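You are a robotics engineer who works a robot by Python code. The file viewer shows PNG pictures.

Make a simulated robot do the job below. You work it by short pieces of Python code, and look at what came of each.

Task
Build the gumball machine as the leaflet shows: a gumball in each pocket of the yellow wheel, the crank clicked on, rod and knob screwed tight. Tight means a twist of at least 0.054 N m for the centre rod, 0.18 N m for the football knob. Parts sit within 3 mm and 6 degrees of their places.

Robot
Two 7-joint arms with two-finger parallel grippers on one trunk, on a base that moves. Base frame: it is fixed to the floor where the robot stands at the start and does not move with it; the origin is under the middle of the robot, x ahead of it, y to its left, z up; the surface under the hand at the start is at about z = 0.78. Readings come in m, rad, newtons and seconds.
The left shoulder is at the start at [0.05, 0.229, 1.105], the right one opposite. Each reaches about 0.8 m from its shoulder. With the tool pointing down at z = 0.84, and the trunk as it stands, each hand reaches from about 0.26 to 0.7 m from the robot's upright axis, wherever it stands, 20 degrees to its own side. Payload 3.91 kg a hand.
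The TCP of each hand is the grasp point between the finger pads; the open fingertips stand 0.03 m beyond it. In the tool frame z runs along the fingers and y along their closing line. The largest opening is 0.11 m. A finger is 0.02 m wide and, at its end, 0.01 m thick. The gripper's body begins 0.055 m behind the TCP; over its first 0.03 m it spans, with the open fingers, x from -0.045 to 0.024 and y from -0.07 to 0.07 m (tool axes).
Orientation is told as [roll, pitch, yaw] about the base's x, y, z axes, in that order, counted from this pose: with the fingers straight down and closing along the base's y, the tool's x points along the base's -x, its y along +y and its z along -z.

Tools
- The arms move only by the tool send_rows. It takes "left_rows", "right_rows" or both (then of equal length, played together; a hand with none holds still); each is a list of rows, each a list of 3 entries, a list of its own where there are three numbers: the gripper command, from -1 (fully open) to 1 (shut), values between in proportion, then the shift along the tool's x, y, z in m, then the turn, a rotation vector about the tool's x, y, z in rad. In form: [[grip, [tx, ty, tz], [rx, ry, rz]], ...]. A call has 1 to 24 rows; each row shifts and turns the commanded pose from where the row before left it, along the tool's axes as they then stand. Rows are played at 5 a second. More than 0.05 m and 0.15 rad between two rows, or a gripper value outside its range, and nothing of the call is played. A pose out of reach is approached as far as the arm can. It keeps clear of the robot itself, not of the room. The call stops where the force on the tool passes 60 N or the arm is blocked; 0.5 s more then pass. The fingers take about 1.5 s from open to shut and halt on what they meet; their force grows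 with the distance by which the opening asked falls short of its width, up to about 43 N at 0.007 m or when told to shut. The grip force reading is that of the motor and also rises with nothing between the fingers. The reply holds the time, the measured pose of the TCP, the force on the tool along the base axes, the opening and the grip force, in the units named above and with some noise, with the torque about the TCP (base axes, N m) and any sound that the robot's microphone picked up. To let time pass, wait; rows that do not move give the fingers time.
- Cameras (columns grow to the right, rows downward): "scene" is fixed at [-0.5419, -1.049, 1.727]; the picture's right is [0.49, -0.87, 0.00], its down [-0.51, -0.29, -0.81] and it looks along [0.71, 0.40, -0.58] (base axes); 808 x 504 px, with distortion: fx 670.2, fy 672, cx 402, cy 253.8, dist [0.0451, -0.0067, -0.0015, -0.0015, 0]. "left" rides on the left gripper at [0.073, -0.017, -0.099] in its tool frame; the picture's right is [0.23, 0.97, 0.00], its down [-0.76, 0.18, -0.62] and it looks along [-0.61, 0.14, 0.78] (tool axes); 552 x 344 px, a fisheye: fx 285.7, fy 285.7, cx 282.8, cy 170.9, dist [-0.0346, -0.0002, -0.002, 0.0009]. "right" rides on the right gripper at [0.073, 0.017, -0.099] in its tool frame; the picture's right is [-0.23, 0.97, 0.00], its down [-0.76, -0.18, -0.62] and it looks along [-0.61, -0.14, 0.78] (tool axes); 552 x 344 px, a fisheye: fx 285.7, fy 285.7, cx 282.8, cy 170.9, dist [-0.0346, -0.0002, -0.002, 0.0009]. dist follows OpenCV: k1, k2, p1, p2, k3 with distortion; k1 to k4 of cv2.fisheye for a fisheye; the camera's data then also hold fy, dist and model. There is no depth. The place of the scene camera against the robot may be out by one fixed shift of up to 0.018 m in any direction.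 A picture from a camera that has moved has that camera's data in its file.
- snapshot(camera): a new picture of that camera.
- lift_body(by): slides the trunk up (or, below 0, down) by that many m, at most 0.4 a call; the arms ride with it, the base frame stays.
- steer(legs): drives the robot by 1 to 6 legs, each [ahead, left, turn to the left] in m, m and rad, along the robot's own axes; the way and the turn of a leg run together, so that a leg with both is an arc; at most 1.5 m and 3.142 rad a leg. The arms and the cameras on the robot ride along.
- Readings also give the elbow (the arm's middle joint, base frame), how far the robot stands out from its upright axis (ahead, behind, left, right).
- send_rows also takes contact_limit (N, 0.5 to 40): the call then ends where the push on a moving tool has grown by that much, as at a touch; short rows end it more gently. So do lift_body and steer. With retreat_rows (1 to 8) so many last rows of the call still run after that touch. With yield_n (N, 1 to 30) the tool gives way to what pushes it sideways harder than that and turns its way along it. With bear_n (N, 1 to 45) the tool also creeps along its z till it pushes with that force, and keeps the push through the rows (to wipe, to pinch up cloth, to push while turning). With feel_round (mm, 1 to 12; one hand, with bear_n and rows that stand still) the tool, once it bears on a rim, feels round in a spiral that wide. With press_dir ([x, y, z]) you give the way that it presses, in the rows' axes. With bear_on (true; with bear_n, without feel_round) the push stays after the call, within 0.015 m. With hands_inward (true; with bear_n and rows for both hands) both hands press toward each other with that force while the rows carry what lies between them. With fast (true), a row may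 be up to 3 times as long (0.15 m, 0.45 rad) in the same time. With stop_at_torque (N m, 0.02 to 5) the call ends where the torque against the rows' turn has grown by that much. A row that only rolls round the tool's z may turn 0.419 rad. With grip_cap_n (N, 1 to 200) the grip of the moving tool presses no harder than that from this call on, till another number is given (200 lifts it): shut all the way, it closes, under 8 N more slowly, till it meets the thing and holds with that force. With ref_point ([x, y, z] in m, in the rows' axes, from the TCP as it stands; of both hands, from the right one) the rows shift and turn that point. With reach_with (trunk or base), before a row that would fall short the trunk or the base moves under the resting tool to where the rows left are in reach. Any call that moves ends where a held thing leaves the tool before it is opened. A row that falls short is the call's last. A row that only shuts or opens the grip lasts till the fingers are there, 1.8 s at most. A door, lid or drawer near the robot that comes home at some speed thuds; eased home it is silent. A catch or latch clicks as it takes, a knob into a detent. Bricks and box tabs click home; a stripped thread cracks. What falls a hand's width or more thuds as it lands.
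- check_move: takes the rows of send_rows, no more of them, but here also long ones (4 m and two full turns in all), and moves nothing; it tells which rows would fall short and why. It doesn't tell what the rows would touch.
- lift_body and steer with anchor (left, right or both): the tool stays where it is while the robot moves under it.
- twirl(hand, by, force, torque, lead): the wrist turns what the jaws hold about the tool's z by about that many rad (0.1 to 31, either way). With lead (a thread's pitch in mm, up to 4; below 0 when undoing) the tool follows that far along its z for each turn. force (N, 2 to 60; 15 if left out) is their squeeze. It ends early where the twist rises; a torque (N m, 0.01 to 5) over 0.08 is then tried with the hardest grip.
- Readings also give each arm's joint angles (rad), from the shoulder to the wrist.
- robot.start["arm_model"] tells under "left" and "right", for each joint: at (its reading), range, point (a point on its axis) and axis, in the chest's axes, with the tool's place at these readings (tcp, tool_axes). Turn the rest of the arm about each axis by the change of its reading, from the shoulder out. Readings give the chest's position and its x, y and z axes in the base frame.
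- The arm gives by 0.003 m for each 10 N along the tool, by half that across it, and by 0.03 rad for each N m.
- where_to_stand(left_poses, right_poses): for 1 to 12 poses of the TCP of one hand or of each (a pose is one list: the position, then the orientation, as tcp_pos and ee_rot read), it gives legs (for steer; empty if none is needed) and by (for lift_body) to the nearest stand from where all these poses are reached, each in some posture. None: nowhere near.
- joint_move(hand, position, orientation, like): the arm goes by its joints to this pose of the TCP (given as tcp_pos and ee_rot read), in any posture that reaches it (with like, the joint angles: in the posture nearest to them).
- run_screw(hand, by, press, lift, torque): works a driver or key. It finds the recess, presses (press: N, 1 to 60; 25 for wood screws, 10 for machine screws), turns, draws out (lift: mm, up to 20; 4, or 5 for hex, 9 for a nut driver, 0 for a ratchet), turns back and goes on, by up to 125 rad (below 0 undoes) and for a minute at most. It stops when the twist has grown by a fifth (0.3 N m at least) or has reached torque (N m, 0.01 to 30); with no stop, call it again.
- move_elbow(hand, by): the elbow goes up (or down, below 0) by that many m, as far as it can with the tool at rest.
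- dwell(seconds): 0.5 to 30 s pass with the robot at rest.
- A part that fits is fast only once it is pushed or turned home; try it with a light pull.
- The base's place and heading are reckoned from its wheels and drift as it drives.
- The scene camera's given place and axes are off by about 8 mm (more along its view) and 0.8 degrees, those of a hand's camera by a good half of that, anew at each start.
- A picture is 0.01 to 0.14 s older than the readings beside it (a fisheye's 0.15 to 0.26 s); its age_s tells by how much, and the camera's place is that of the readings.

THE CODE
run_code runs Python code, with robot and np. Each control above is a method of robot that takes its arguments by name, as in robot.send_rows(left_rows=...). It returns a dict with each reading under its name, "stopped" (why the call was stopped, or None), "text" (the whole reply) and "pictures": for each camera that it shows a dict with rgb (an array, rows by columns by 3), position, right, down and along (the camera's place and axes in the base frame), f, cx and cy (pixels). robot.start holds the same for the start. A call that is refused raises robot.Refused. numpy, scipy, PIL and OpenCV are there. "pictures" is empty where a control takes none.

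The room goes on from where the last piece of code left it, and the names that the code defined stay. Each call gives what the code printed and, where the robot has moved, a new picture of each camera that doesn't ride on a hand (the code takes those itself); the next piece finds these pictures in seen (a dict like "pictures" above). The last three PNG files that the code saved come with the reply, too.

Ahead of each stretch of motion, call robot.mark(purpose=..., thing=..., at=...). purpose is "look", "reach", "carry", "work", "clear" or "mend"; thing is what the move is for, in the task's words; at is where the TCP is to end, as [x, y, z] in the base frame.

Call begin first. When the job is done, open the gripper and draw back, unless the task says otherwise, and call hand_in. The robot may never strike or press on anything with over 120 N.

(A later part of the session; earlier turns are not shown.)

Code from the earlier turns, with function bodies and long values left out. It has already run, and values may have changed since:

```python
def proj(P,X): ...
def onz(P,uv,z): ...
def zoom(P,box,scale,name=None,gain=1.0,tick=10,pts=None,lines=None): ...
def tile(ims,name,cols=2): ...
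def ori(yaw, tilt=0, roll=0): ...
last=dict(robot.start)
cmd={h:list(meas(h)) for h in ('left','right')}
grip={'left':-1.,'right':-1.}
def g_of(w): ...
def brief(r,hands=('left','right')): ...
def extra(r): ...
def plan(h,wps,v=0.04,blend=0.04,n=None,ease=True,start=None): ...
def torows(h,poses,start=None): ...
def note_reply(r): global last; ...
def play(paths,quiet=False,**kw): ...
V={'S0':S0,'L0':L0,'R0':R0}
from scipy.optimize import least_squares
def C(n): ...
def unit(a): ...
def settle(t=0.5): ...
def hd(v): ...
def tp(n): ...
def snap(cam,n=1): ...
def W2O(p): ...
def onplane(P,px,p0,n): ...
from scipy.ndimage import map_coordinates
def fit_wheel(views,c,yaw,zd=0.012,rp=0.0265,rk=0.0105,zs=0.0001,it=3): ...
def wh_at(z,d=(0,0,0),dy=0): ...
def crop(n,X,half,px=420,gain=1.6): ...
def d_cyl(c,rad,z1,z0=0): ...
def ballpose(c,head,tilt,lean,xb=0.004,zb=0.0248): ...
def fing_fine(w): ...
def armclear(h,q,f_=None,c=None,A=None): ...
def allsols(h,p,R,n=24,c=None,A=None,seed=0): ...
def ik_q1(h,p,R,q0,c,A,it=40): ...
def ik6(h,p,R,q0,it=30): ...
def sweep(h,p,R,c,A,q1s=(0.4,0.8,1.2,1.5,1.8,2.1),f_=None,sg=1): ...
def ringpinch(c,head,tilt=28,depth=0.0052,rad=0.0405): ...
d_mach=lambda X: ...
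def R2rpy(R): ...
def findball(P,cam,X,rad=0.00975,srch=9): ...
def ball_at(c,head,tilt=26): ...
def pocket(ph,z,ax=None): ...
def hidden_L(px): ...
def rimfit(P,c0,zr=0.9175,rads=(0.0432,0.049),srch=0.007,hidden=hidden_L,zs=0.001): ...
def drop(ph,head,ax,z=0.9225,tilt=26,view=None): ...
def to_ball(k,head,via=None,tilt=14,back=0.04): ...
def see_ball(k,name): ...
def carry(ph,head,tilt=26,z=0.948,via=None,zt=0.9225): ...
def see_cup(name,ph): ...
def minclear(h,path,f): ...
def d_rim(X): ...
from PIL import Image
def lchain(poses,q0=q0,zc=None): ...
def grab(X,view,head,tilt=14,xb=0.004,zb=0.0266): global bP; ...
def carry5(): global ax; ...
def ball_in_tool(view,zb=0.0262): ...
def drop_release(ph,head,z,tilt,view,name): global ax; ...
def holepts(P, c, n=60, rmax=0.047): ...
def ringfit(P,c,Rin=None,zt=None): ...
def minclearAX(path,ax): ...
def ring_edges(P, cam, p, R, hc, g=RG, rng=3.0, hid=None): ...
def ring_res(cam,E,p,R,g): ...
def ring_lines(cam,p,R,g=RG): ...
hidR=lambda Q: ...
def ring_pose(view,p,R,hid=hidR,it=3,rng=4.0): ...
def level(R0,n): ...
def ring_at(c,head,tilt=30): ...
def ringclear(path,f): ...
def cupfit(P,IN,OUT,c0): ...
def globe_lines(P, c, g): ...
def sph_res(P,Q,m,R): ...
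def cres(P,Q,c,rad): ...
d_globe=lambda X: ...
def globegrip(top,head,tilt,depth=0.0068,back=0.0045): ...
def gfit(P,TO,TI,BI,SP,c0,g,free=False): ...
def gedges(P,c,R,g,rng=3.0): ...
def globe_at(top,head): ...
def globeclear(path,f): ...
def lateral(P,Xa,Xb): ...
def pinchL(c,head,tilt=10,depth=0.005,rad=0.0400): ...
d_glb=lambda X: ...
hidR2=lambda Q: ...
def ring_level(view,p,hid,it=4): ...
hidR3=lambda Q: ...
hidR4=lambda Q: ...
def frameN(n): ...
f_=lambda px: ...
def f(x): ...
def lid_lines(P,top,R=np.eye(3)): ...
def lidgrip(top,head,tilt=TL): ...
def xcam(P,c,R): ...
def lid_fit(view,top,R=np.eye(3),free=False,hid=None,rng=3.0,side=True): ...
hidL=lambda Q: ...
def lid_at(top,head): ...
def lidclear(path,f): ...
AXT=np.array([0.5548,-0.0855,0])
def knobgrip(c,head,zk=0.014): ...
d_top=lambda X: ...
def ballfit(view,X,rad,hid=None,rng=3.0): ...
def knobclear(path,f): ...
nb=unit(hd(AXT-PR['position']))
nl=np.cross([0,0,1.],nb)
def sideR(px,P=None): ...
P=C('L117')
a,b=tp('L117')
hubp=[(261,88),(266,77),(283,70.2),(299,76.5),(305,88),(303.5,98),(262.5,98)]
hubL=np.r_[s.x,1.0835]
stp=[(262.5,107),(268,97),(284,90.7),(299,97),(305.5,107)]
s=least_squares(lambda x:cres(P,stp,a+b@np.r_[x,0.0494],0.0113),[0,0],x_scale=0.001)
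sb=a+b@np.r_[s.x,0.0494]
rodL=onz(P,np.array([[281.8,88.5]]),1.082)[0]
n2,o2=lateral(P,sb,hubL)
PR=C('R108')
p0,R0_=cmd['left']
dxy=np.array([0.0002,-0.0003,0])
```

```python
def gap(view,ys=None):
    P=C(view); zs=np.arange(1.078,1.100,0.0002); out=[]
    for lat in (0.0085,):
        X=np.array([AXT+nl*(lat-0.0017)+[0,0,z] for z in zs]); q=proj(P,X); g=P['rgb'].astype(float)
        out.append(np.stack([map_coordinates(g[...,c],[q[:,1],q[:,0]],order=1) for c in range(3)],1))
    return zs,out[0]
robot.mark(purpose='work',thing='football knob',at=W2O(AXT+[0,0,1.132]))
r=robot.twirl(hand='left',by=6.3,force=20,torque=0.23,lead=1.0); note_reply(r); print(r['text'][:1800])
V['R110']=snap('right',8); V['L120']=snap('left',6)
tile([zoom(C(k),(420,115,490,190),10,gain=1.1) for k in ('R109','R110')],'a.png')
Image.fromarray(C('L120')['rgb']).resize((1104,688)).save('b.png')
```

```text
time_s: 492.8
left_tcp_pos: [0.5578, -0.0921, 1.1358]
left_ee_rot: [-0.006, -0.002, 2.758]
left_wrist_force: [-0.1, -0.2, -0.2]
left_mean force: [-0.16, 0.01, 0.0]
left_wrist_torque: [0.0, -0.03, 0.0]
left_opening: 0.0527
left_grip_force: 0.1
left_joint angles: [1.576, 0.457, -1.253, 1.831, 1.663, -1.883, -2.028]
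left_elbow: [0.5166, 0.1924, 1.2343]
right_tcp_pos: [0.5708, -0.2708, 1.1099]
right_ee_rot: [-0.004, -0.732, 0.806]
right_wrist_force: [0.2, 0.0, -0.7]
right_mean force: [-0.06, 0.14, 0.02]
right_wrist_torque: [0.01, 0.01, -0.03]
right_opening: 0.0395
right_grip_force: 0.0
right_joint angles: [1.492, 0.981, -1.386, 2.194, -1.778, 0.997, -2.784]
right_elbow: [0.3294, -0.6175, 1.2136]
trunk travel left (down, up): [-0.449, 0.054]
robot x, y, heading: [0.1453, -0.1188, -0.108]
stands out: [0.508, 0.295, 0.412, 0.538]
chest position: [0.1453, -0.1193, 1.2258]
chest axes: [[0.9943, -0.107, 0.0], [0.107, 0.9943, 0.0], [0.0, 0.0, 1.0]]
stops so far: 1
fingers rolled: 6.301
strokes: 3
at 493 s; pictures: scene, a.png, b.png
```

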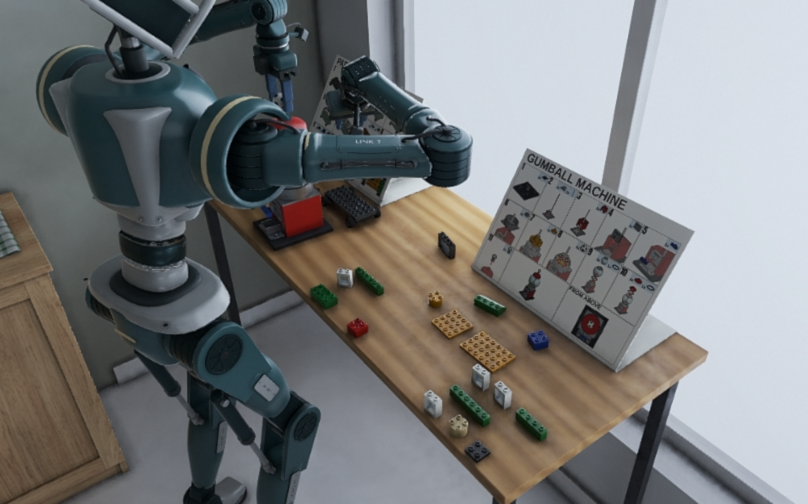

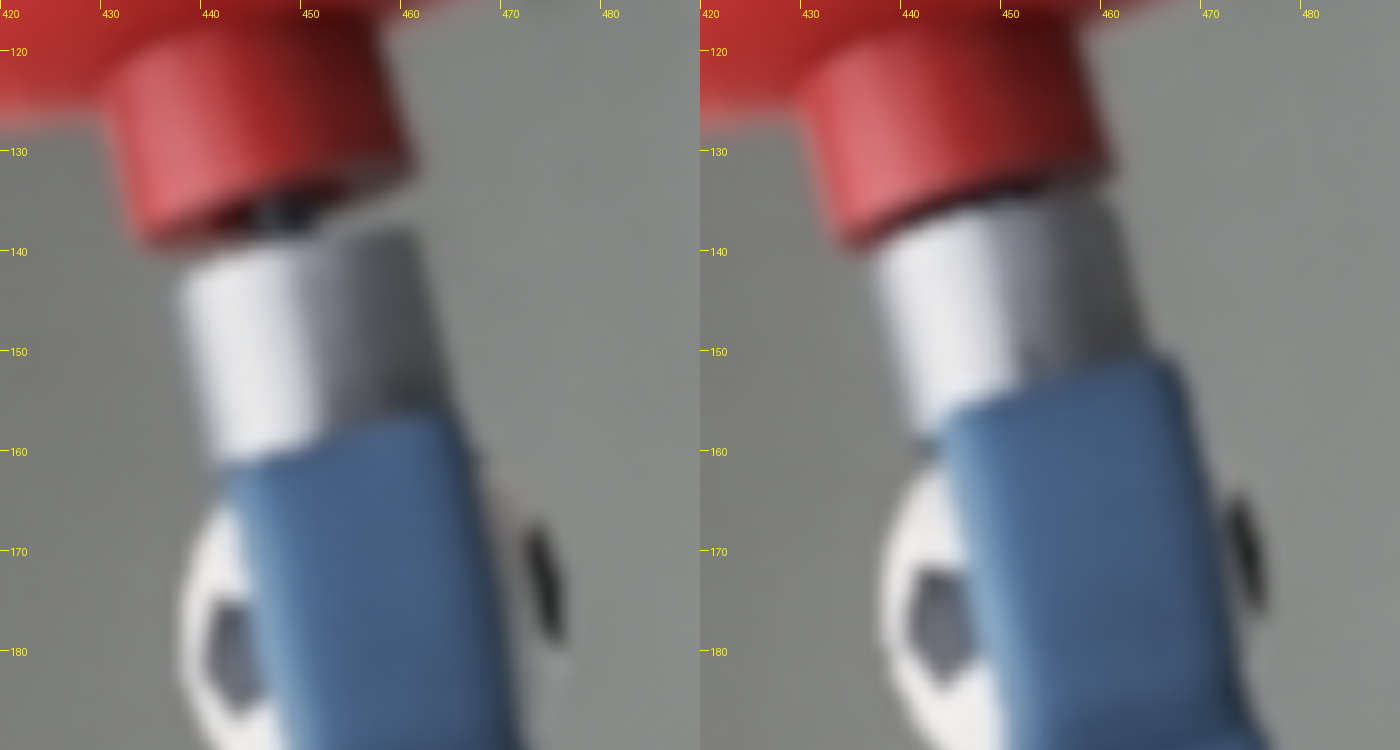

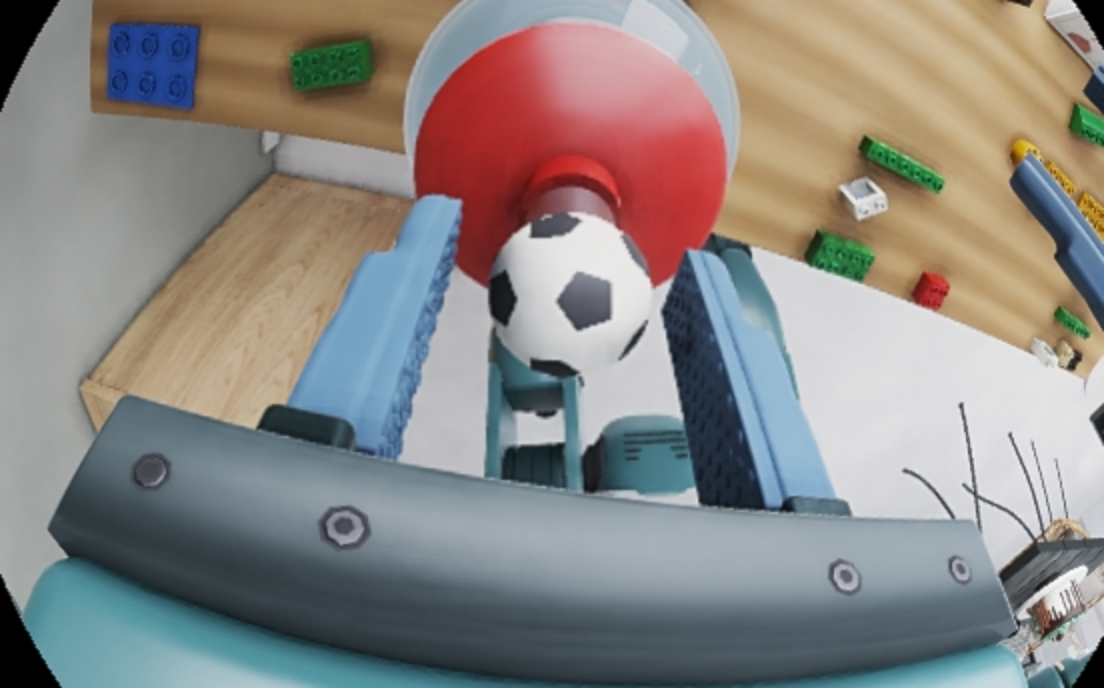

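```python
r=robot.twirl(hand='left',by=9.5,force=20,torque=0.23,lead=2.5); note_reply(r)
print('\n'.join(l for l in r['text'].split('\n') if not l.startswith(('right','chest','stands','robot','trunk'))))
V['R111']=snap('right',8); V['L121']=snap('left',6)
tile([zoom(C(k),(420,115,490,190),10,gain=1.1) for k in ('R110','R111')],'a.png')
Image.fromarray(C('L121')['rgb']).resize((1104,688)).save('b.png')
```

```text
time_s: 530.2
left_tcp_pos: [0.5567, -0.0921, 1.1347]
left_ee_rot: [-0.014, 0.0, 2.681]
left_wrist_force: [0.0, -0.1, -0.8]
left_mean force: [-0.07, -0.08, -0.02]
left_wrist_torque: [-0.01, 0.0, 0.0]
left_opening: 0.0536
left_grip_force: 0.1
left_joint angles: [1.454, 0.405, -1.105, 1.838, 1.566, -2.014, -2.093]
left_elbow: [0.5203, 0.1768, 1.2006]
stops so far: 1
fingers rolled: 9.495
strokes: 4
at 530 s; pictures: scene, a.png, b.png
```

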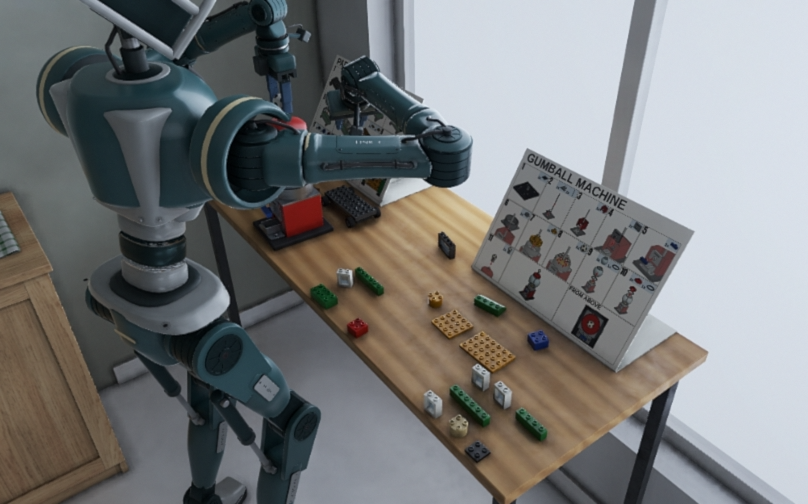

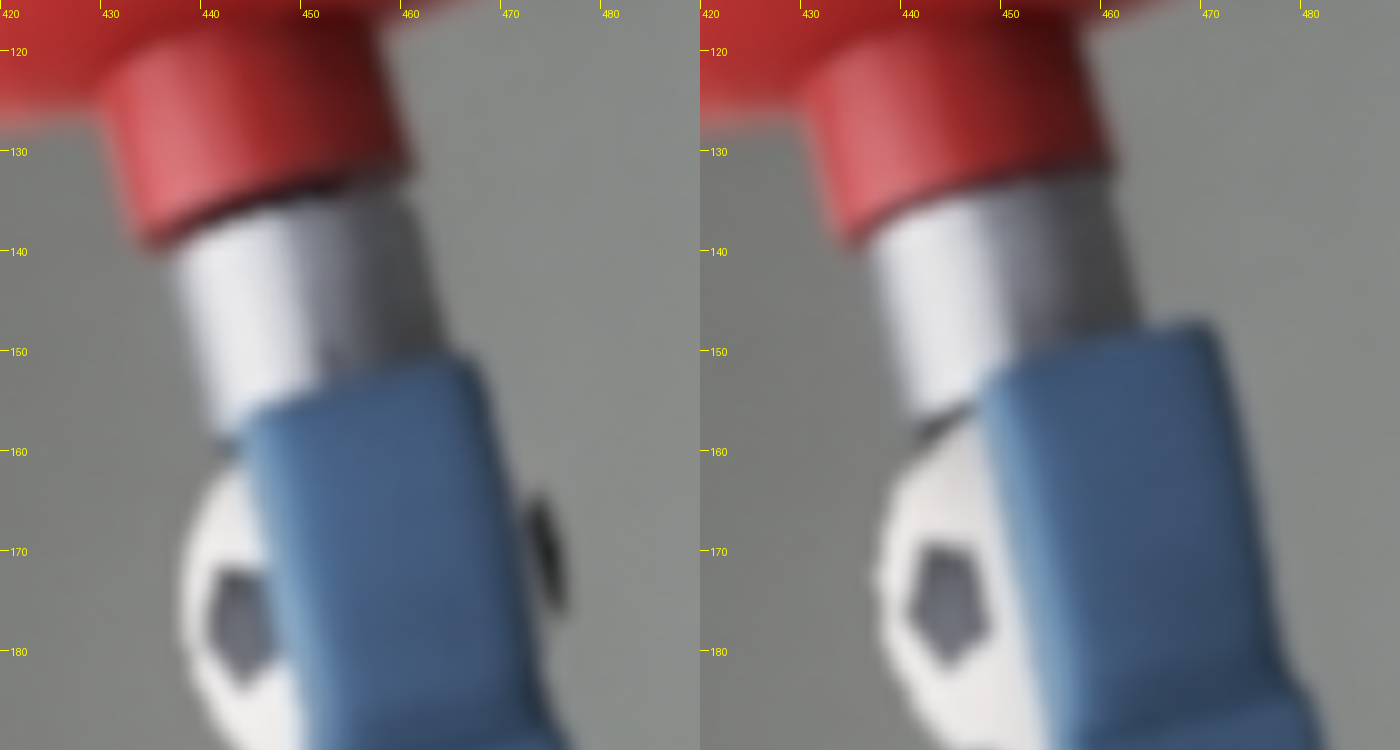

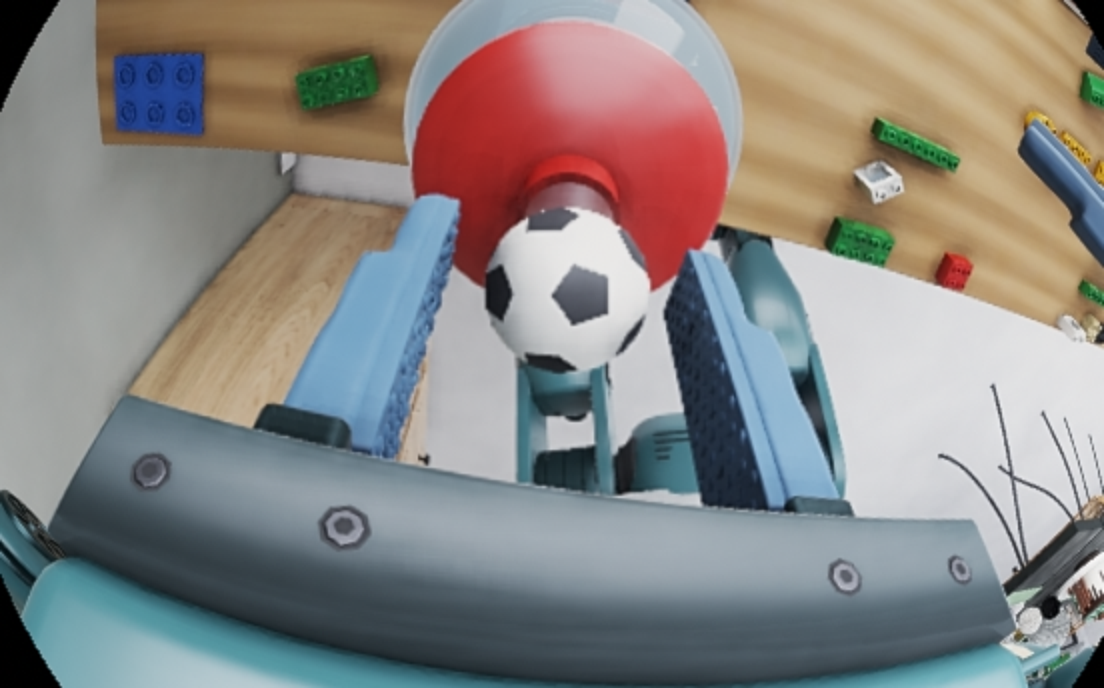

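```python
r=robot.move_elbow(hand='left',by=0.08); note_reply(r); brief(r,['left'])
r=robot.twirl(hand='left',by=6.3,force=20,torque=0.23,lead=1.25); note_reply(r)
print('\n'.join(l for l in r['text'].split('\n') if not l.startswith(('right','chest','stands','robot','trunk'))))
V['R112']=snap('right',8); V['L122']=snap('left',6)
tile([zoom(C(k),(420,115,490,190),10,gain=1.1) for k in ('R111','R112')],'a.png')
Image.fromarray(C('L122')['rgb']).resize((1104,688)).save('b.png')
```

```text
t=531.2 stop=None
 left p=[ 0.5559 -0.0936  1.135 ] rpy=[ -0.8   0.  153.5] F=[0.2, -0.4, -0.9] T=[0.0, 0.0, -0.01] open=0.0536 gf=0.1 q=[ 1.76  0.48 -1.47  1.84  1.77 -1.72 -2.12]
time_s: 557.6
left_tcp_pos: [0.5556, -0.0922, 1.1326]
left_ee_rot: [-0.009, 0.007, 2.662]
left_wrist_force: [-0.7, 0.3, -0.6]
left_mean force: [-0.05, 0.02, 0.11]
left_wrist_torque: [0.04, 0.0, 0.0]
left_opening: 0.0536
left_grip_force: 0.1
left_joint angles: [1.487, 0.429, -1.157, 1.847, 1.587, -1.958, -2.112]
left_elbow: [0.517, 0.1852, 1.2099]
stops so far: 1
fingers rolled: 6.301
strokes: 3
at 558 s; pictures: scene, a.png, b.png
```

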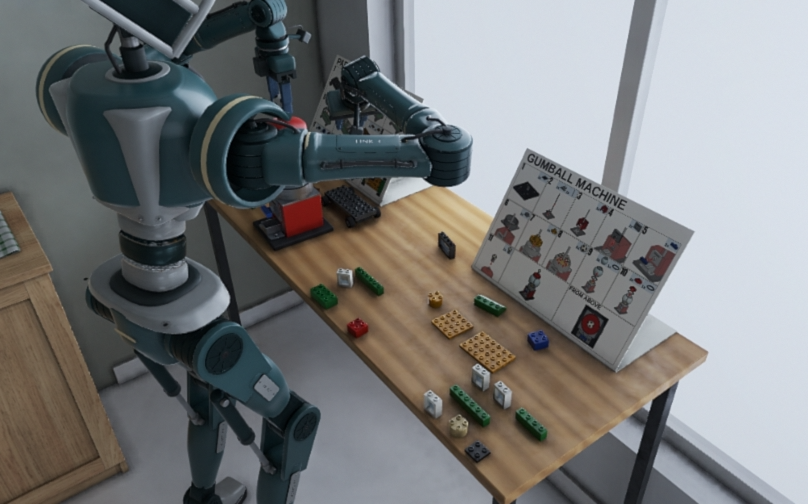

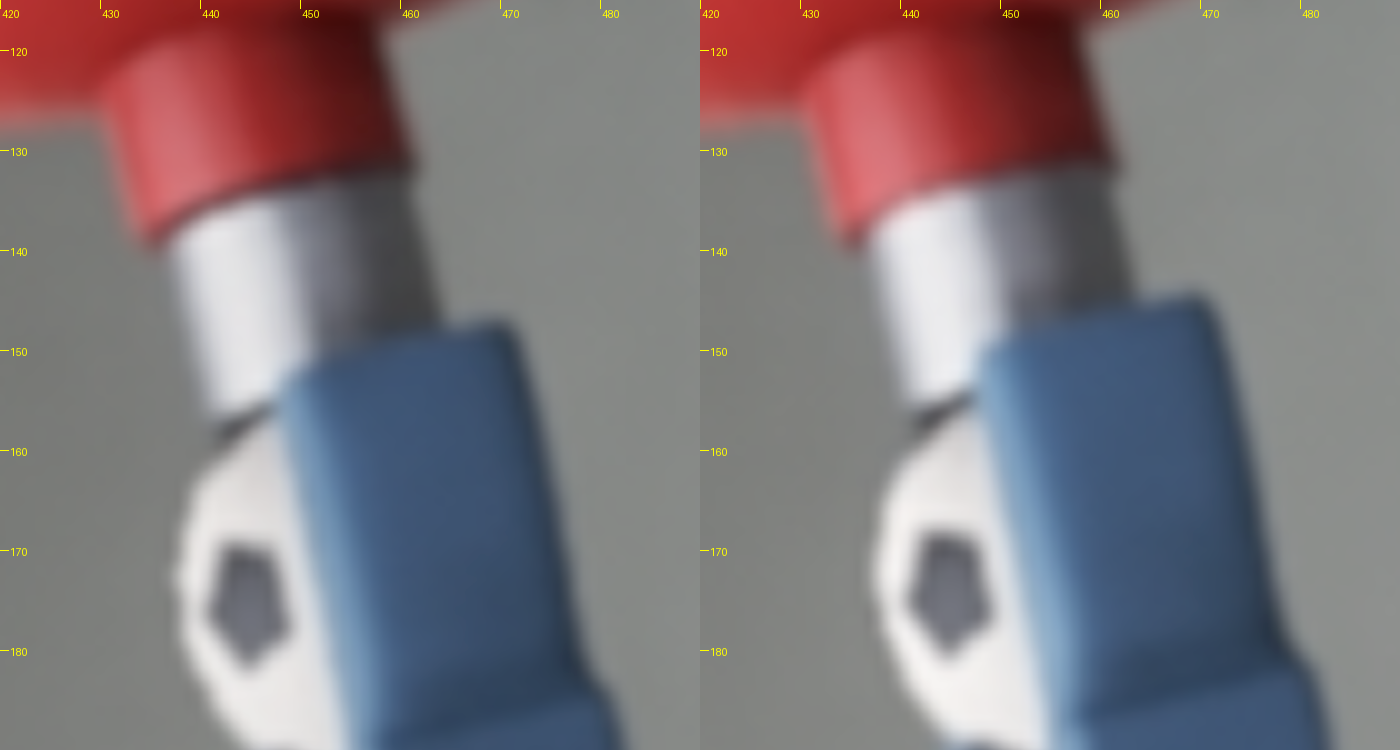

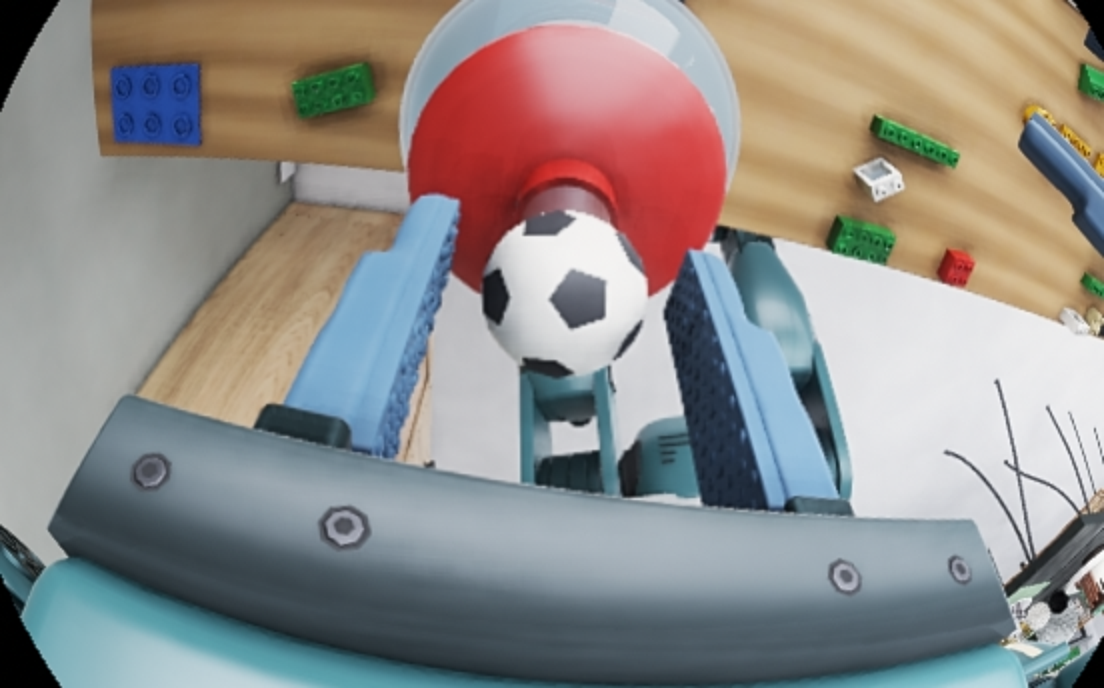

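```python
r=robot.twirl(hand='left',by=4.2,force=20,torque=0.23,lead=1.0); note_reply(r)
print('\n'.join(l for l in r['text'].split('\n') if not l.startswith(('right','chest','stands','robot','trunk'))))
V['R113']=snap('right',8); V['L123']=snap('left',6)
tile([zoom(C(k),(420,115,490,190),10,gain=1.1) for k in ('R112','R113')],'a.png')
Image.fromarray(C('L123')['rgb']).resize((1104,688)).save('b.png')
```

```text
time_s: 590.8
left_tcp_pos: [0.5559, -0.0922, 1.1324]
left_ee_rot: [0.017, 0.003, -1.405]
left_wrist_force: [-0.1, -0.2, 0.8]
left_mean force: [0.08, 0.14, 0.02]
left_wrist_torque: [0.0, -0.01, -0.02]
left_opening: 0.0536
left_grip_force: 0.1
left_joint angles: [1.422, 0.4, -1.082, 1.848, 1.534, -2.025, 0.105]
left_elbow: [0.5184, 0.1761, 1.1945]
stops so far: 1
fingers rolled: 3.7
strokes: 4
stopped: the twist at the wrist rose to the torque asked for
at 591 s; pictures: scene, a.png, b.png
```

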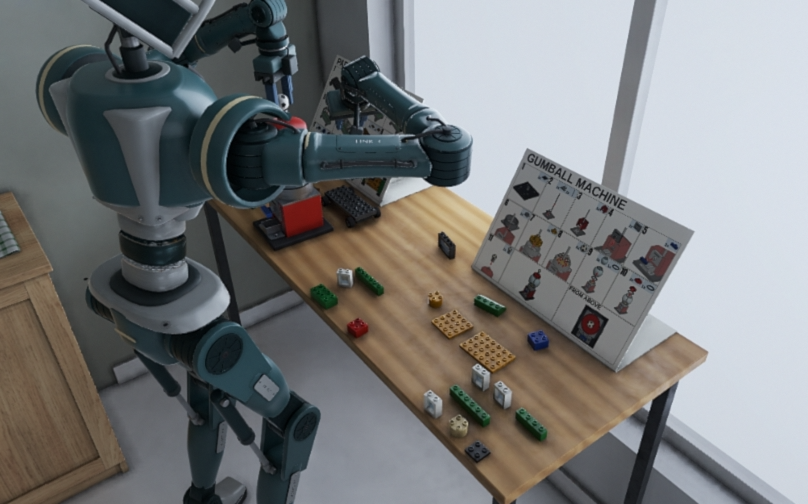

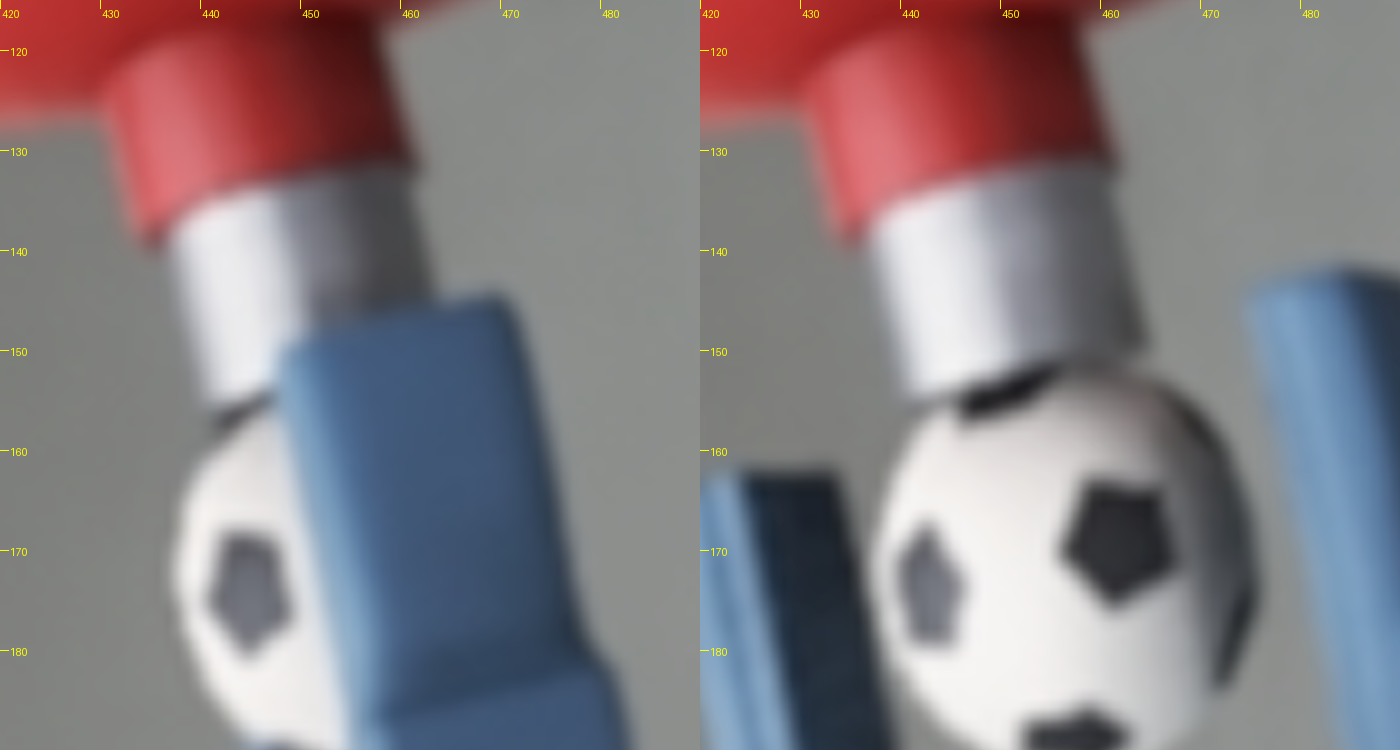

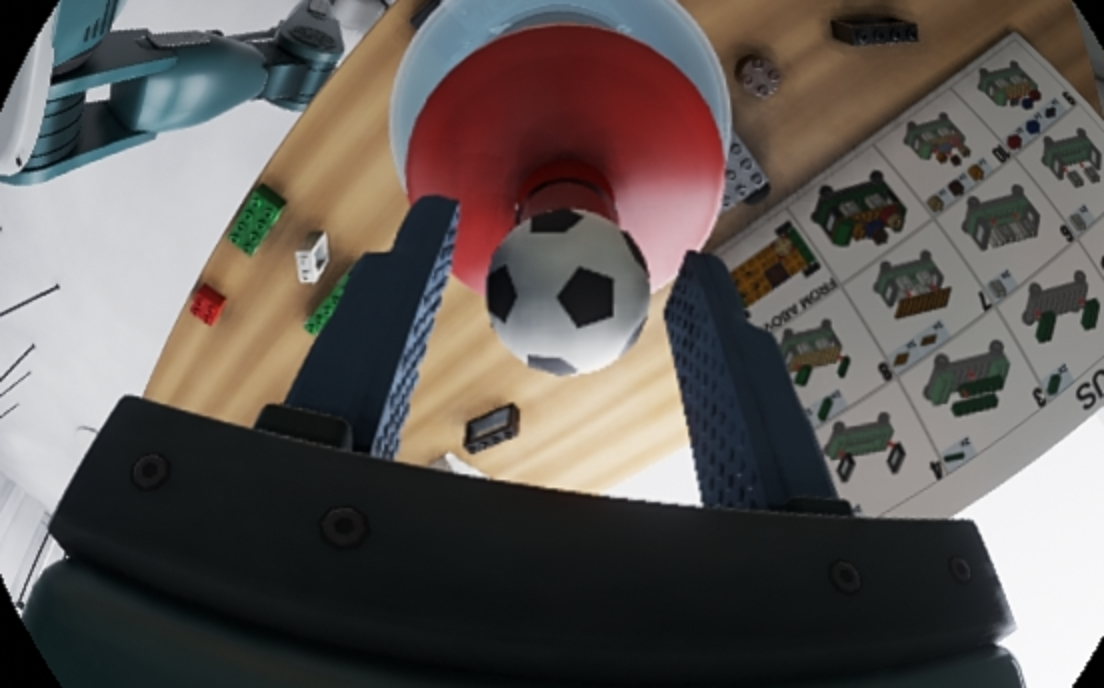

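```python
a,b=tp('L123'); cmd['left']=[a,b]; grip['left']=g_of(0.0536)
print(np.round(a,4),hd(-b[:,0]),np.round(b[:,2],3))
d_knob=lambda X:np.minimum(np.linalg.norm(X-(AXT+[0,0,1.117]),axis=1)-0.018,d_top(X))
wl=[(a+[0,0,0.05],b,g_of(0.07)),(np.array([0.545,0.0,1.17]),ori(-78,10,0),g_of(0.09)),(np.array([0.52,0.095,1.06]),ori(-76,30,0),g_of(0.10))]
pa=plan('left',wl,v=0.035,blend=0.02); print(len(pa),minclear('left',pa,d_knob),minclear('left',pa,d_glb).min())
print(robot.check_move(left_rows=torows('left',pa))['text'])
```

```text
[ 0.5543 -0.0861  1.1319] -79.42820615449457 [ 0.015  0.006 -1.   ]
10 [ 11.  28.  36.  54.  72.  73.  79.  95. 108. 115.] 66.0
every row is in reach
at 591 s; pictures: scene
```

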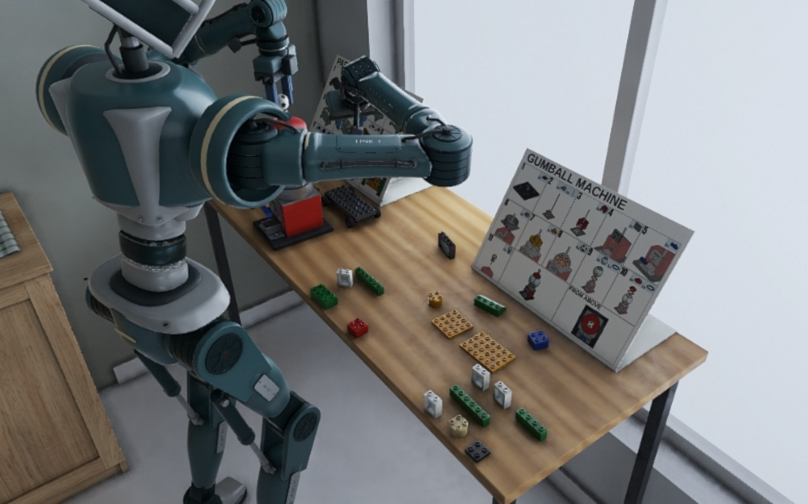

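```python
robot.mark(purpose='clear',thing='football knob',at=W2O(wl[-1][0]))
r=play({'left':pa},quiet=True); settle(); brief(last,['left','right']); extra(r)
V['L124']=snap('left',10); V['R114']=snap('right',10); V['S114']=snap('scene',8)
zoom(C('L124'),(170,0,390,240),5.5,None,gain=1.4,tick=0).rotate(180).save('a.png')
zoom(C('R114'),(330,0,520,210),5,None,gain=1.2,tick=0).rotate(180).save('b.png')
print(sorted([k for k in V if k[0]=='S'],key=lambda k:int(''.join(c for c in k if c.isdigit()) or 0)))
S0=robot.start['pictures']['scene']
tile([Image.fromarray(S0['rgb'][120:480,220:620]).resize((900,810)),Image.fromarray(C('S114')['rgb'][120:480,220:620]).resize((900,810))],'c.png')
```

```text
t=593.7 stop=None
 left p=[0.5231 0.0895 1.0605] rpy=[  0.4 -30.2 -76.9] F=[-0.5, -0.1, -0.4] T=[0.0, 0.03, 0.01] open=0.0991 gf=0.1 q=[ 1.21  1.48 -1.21  2.28  1.79 -1.12 -0.5 ]
 right p=[ 0.5708 -0.2708  1.11  ] rpy=[ -0.3 -41.9  46.2] F=[-0.2, -0.5, 0.7] T=[0.05, 0.05, 0.02] open=0.0395 gf=0.1 q=[ 1.49  0.98 -1.4   2.2  -1.78  0.99 -2.78]
  > left joints allow a turn about the tool's z of: [2.443, -3.491]
  > stops so far: 1
['S0', 'S1', 'S2', 'S3', 'S5', 'S9', 'S10', 'S11', 'S15', 'S17', 'S20', 'S28', 'S29', 'S33', 'S34', 'S48', 'S51', 'S57', 'S59', 'S68', 'S81', 'S90', 'S114']
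at 594 s; pictures: scene, a.png, b.png, c.png
```

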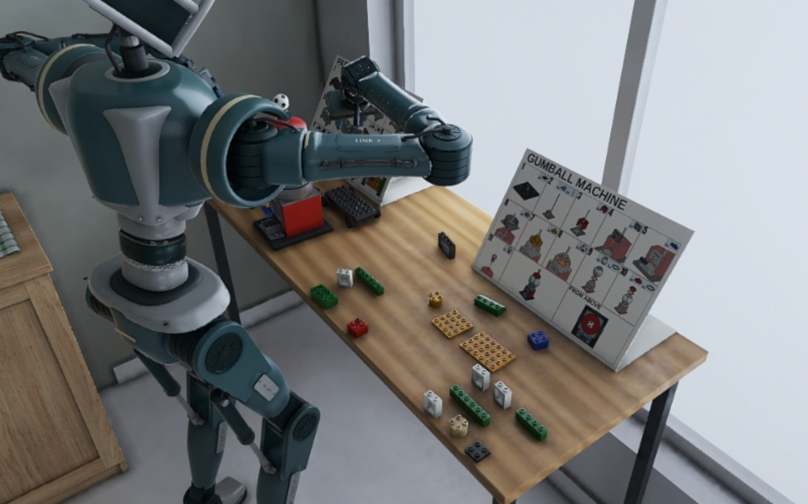

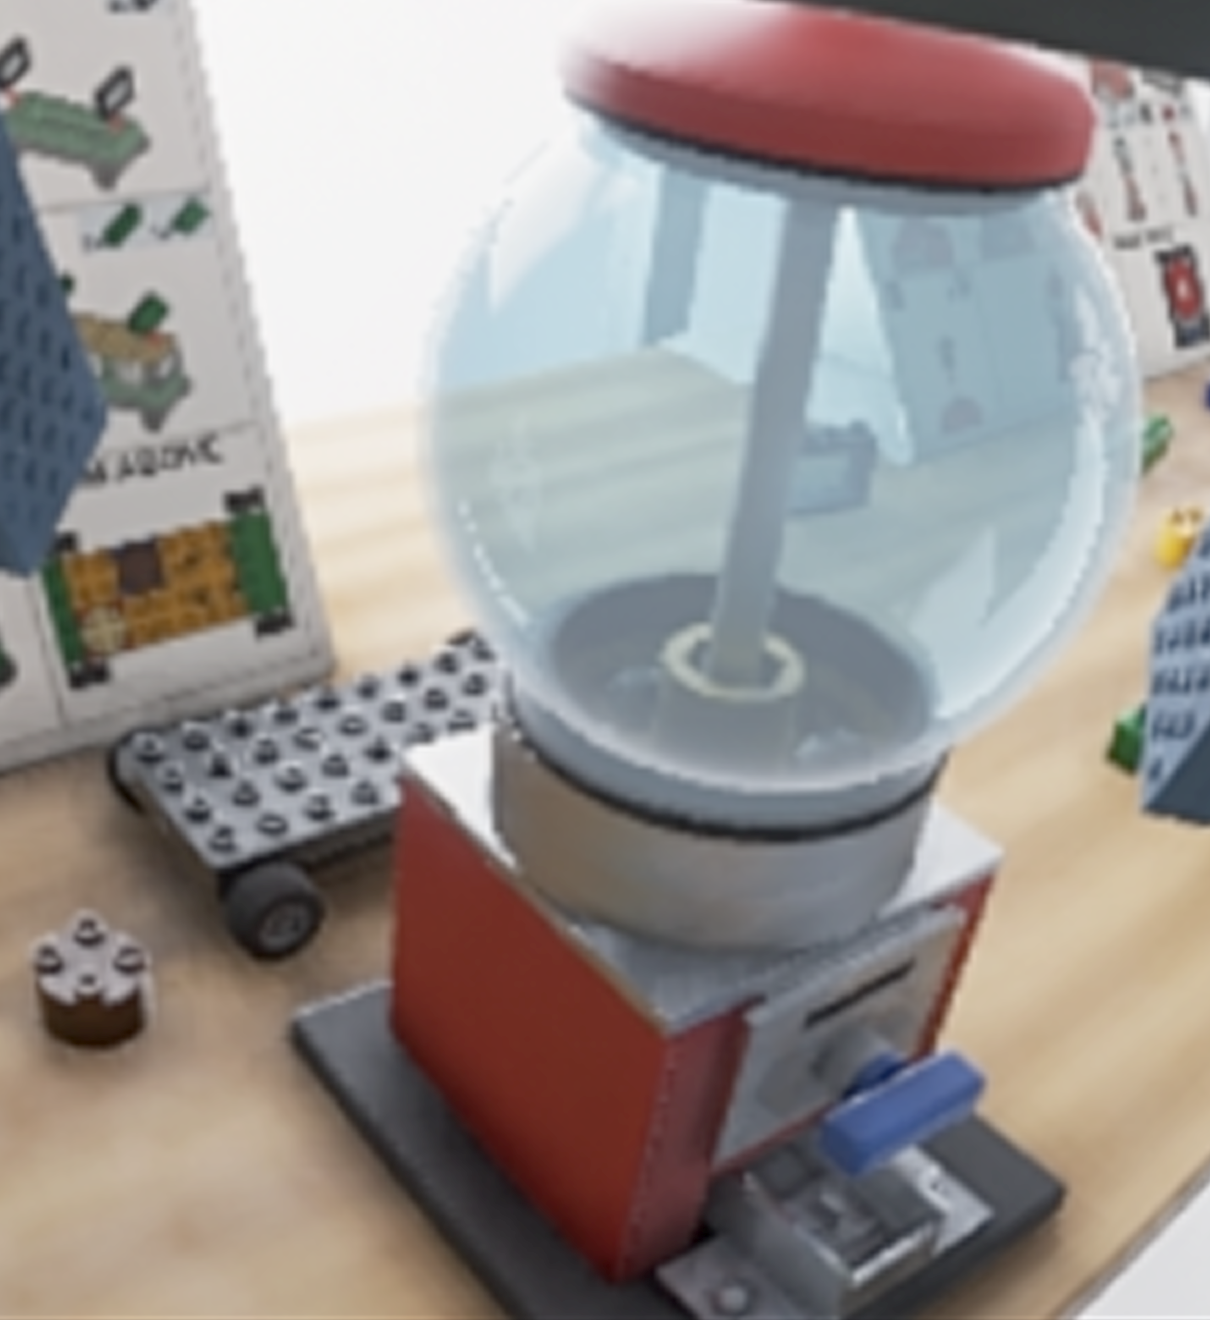

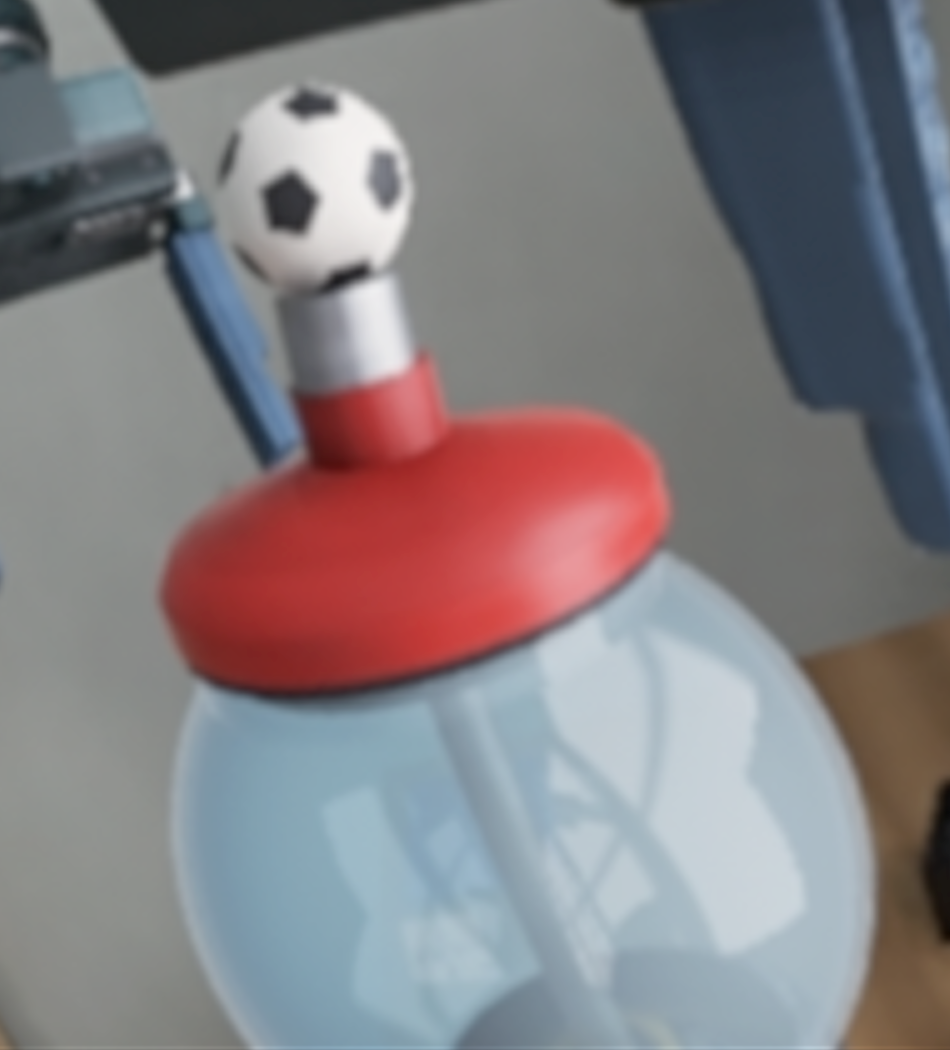

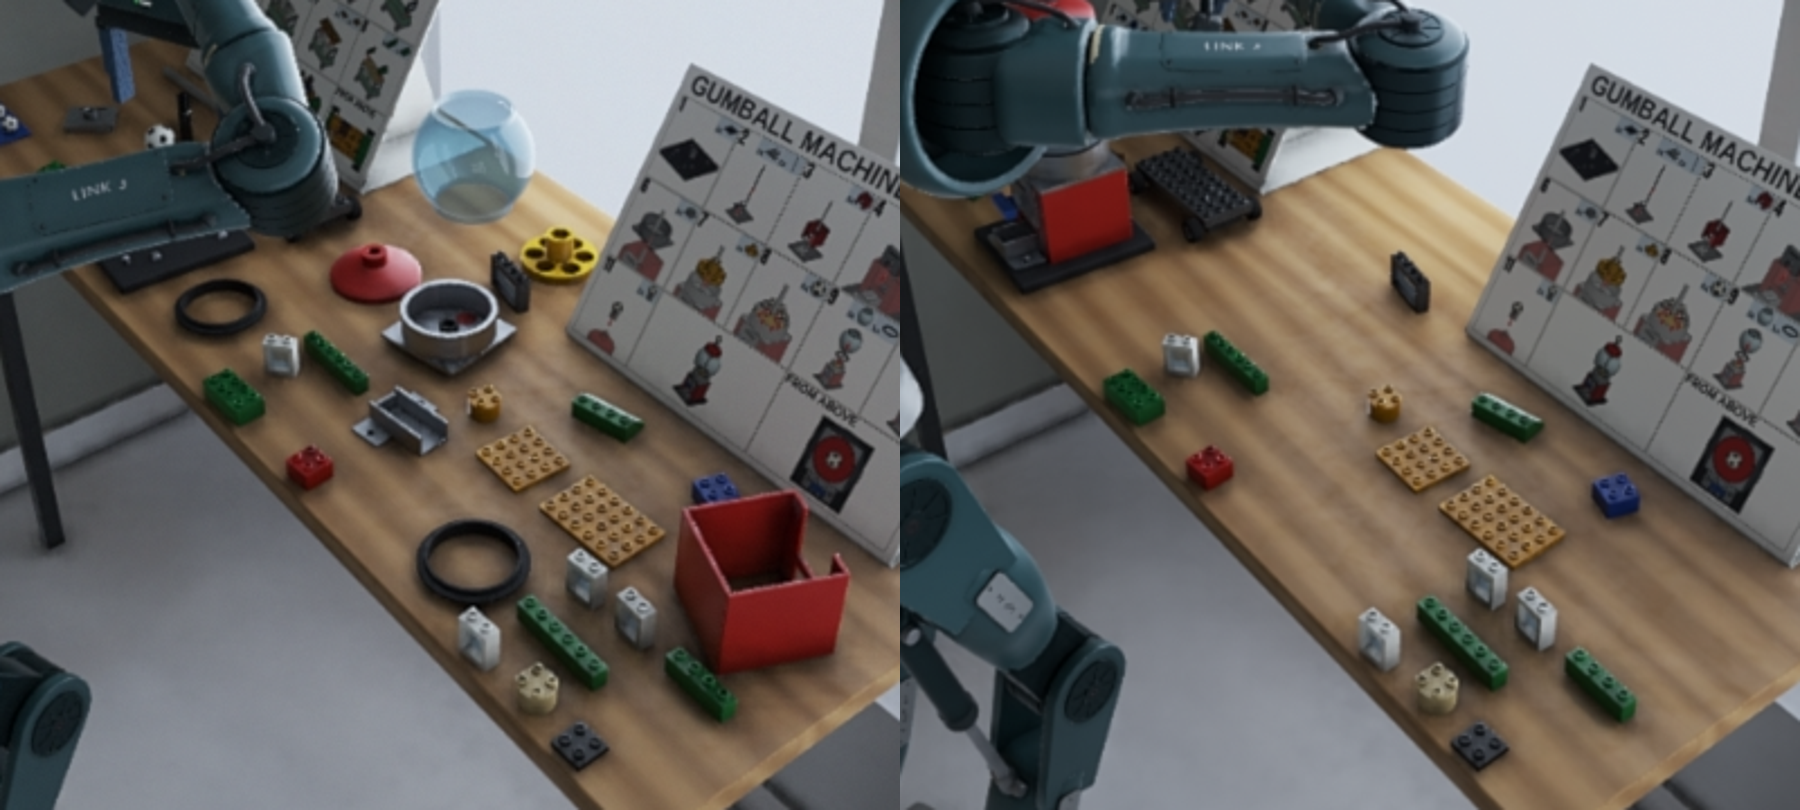

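Request:
hand_in()

```text
Handed in.
```

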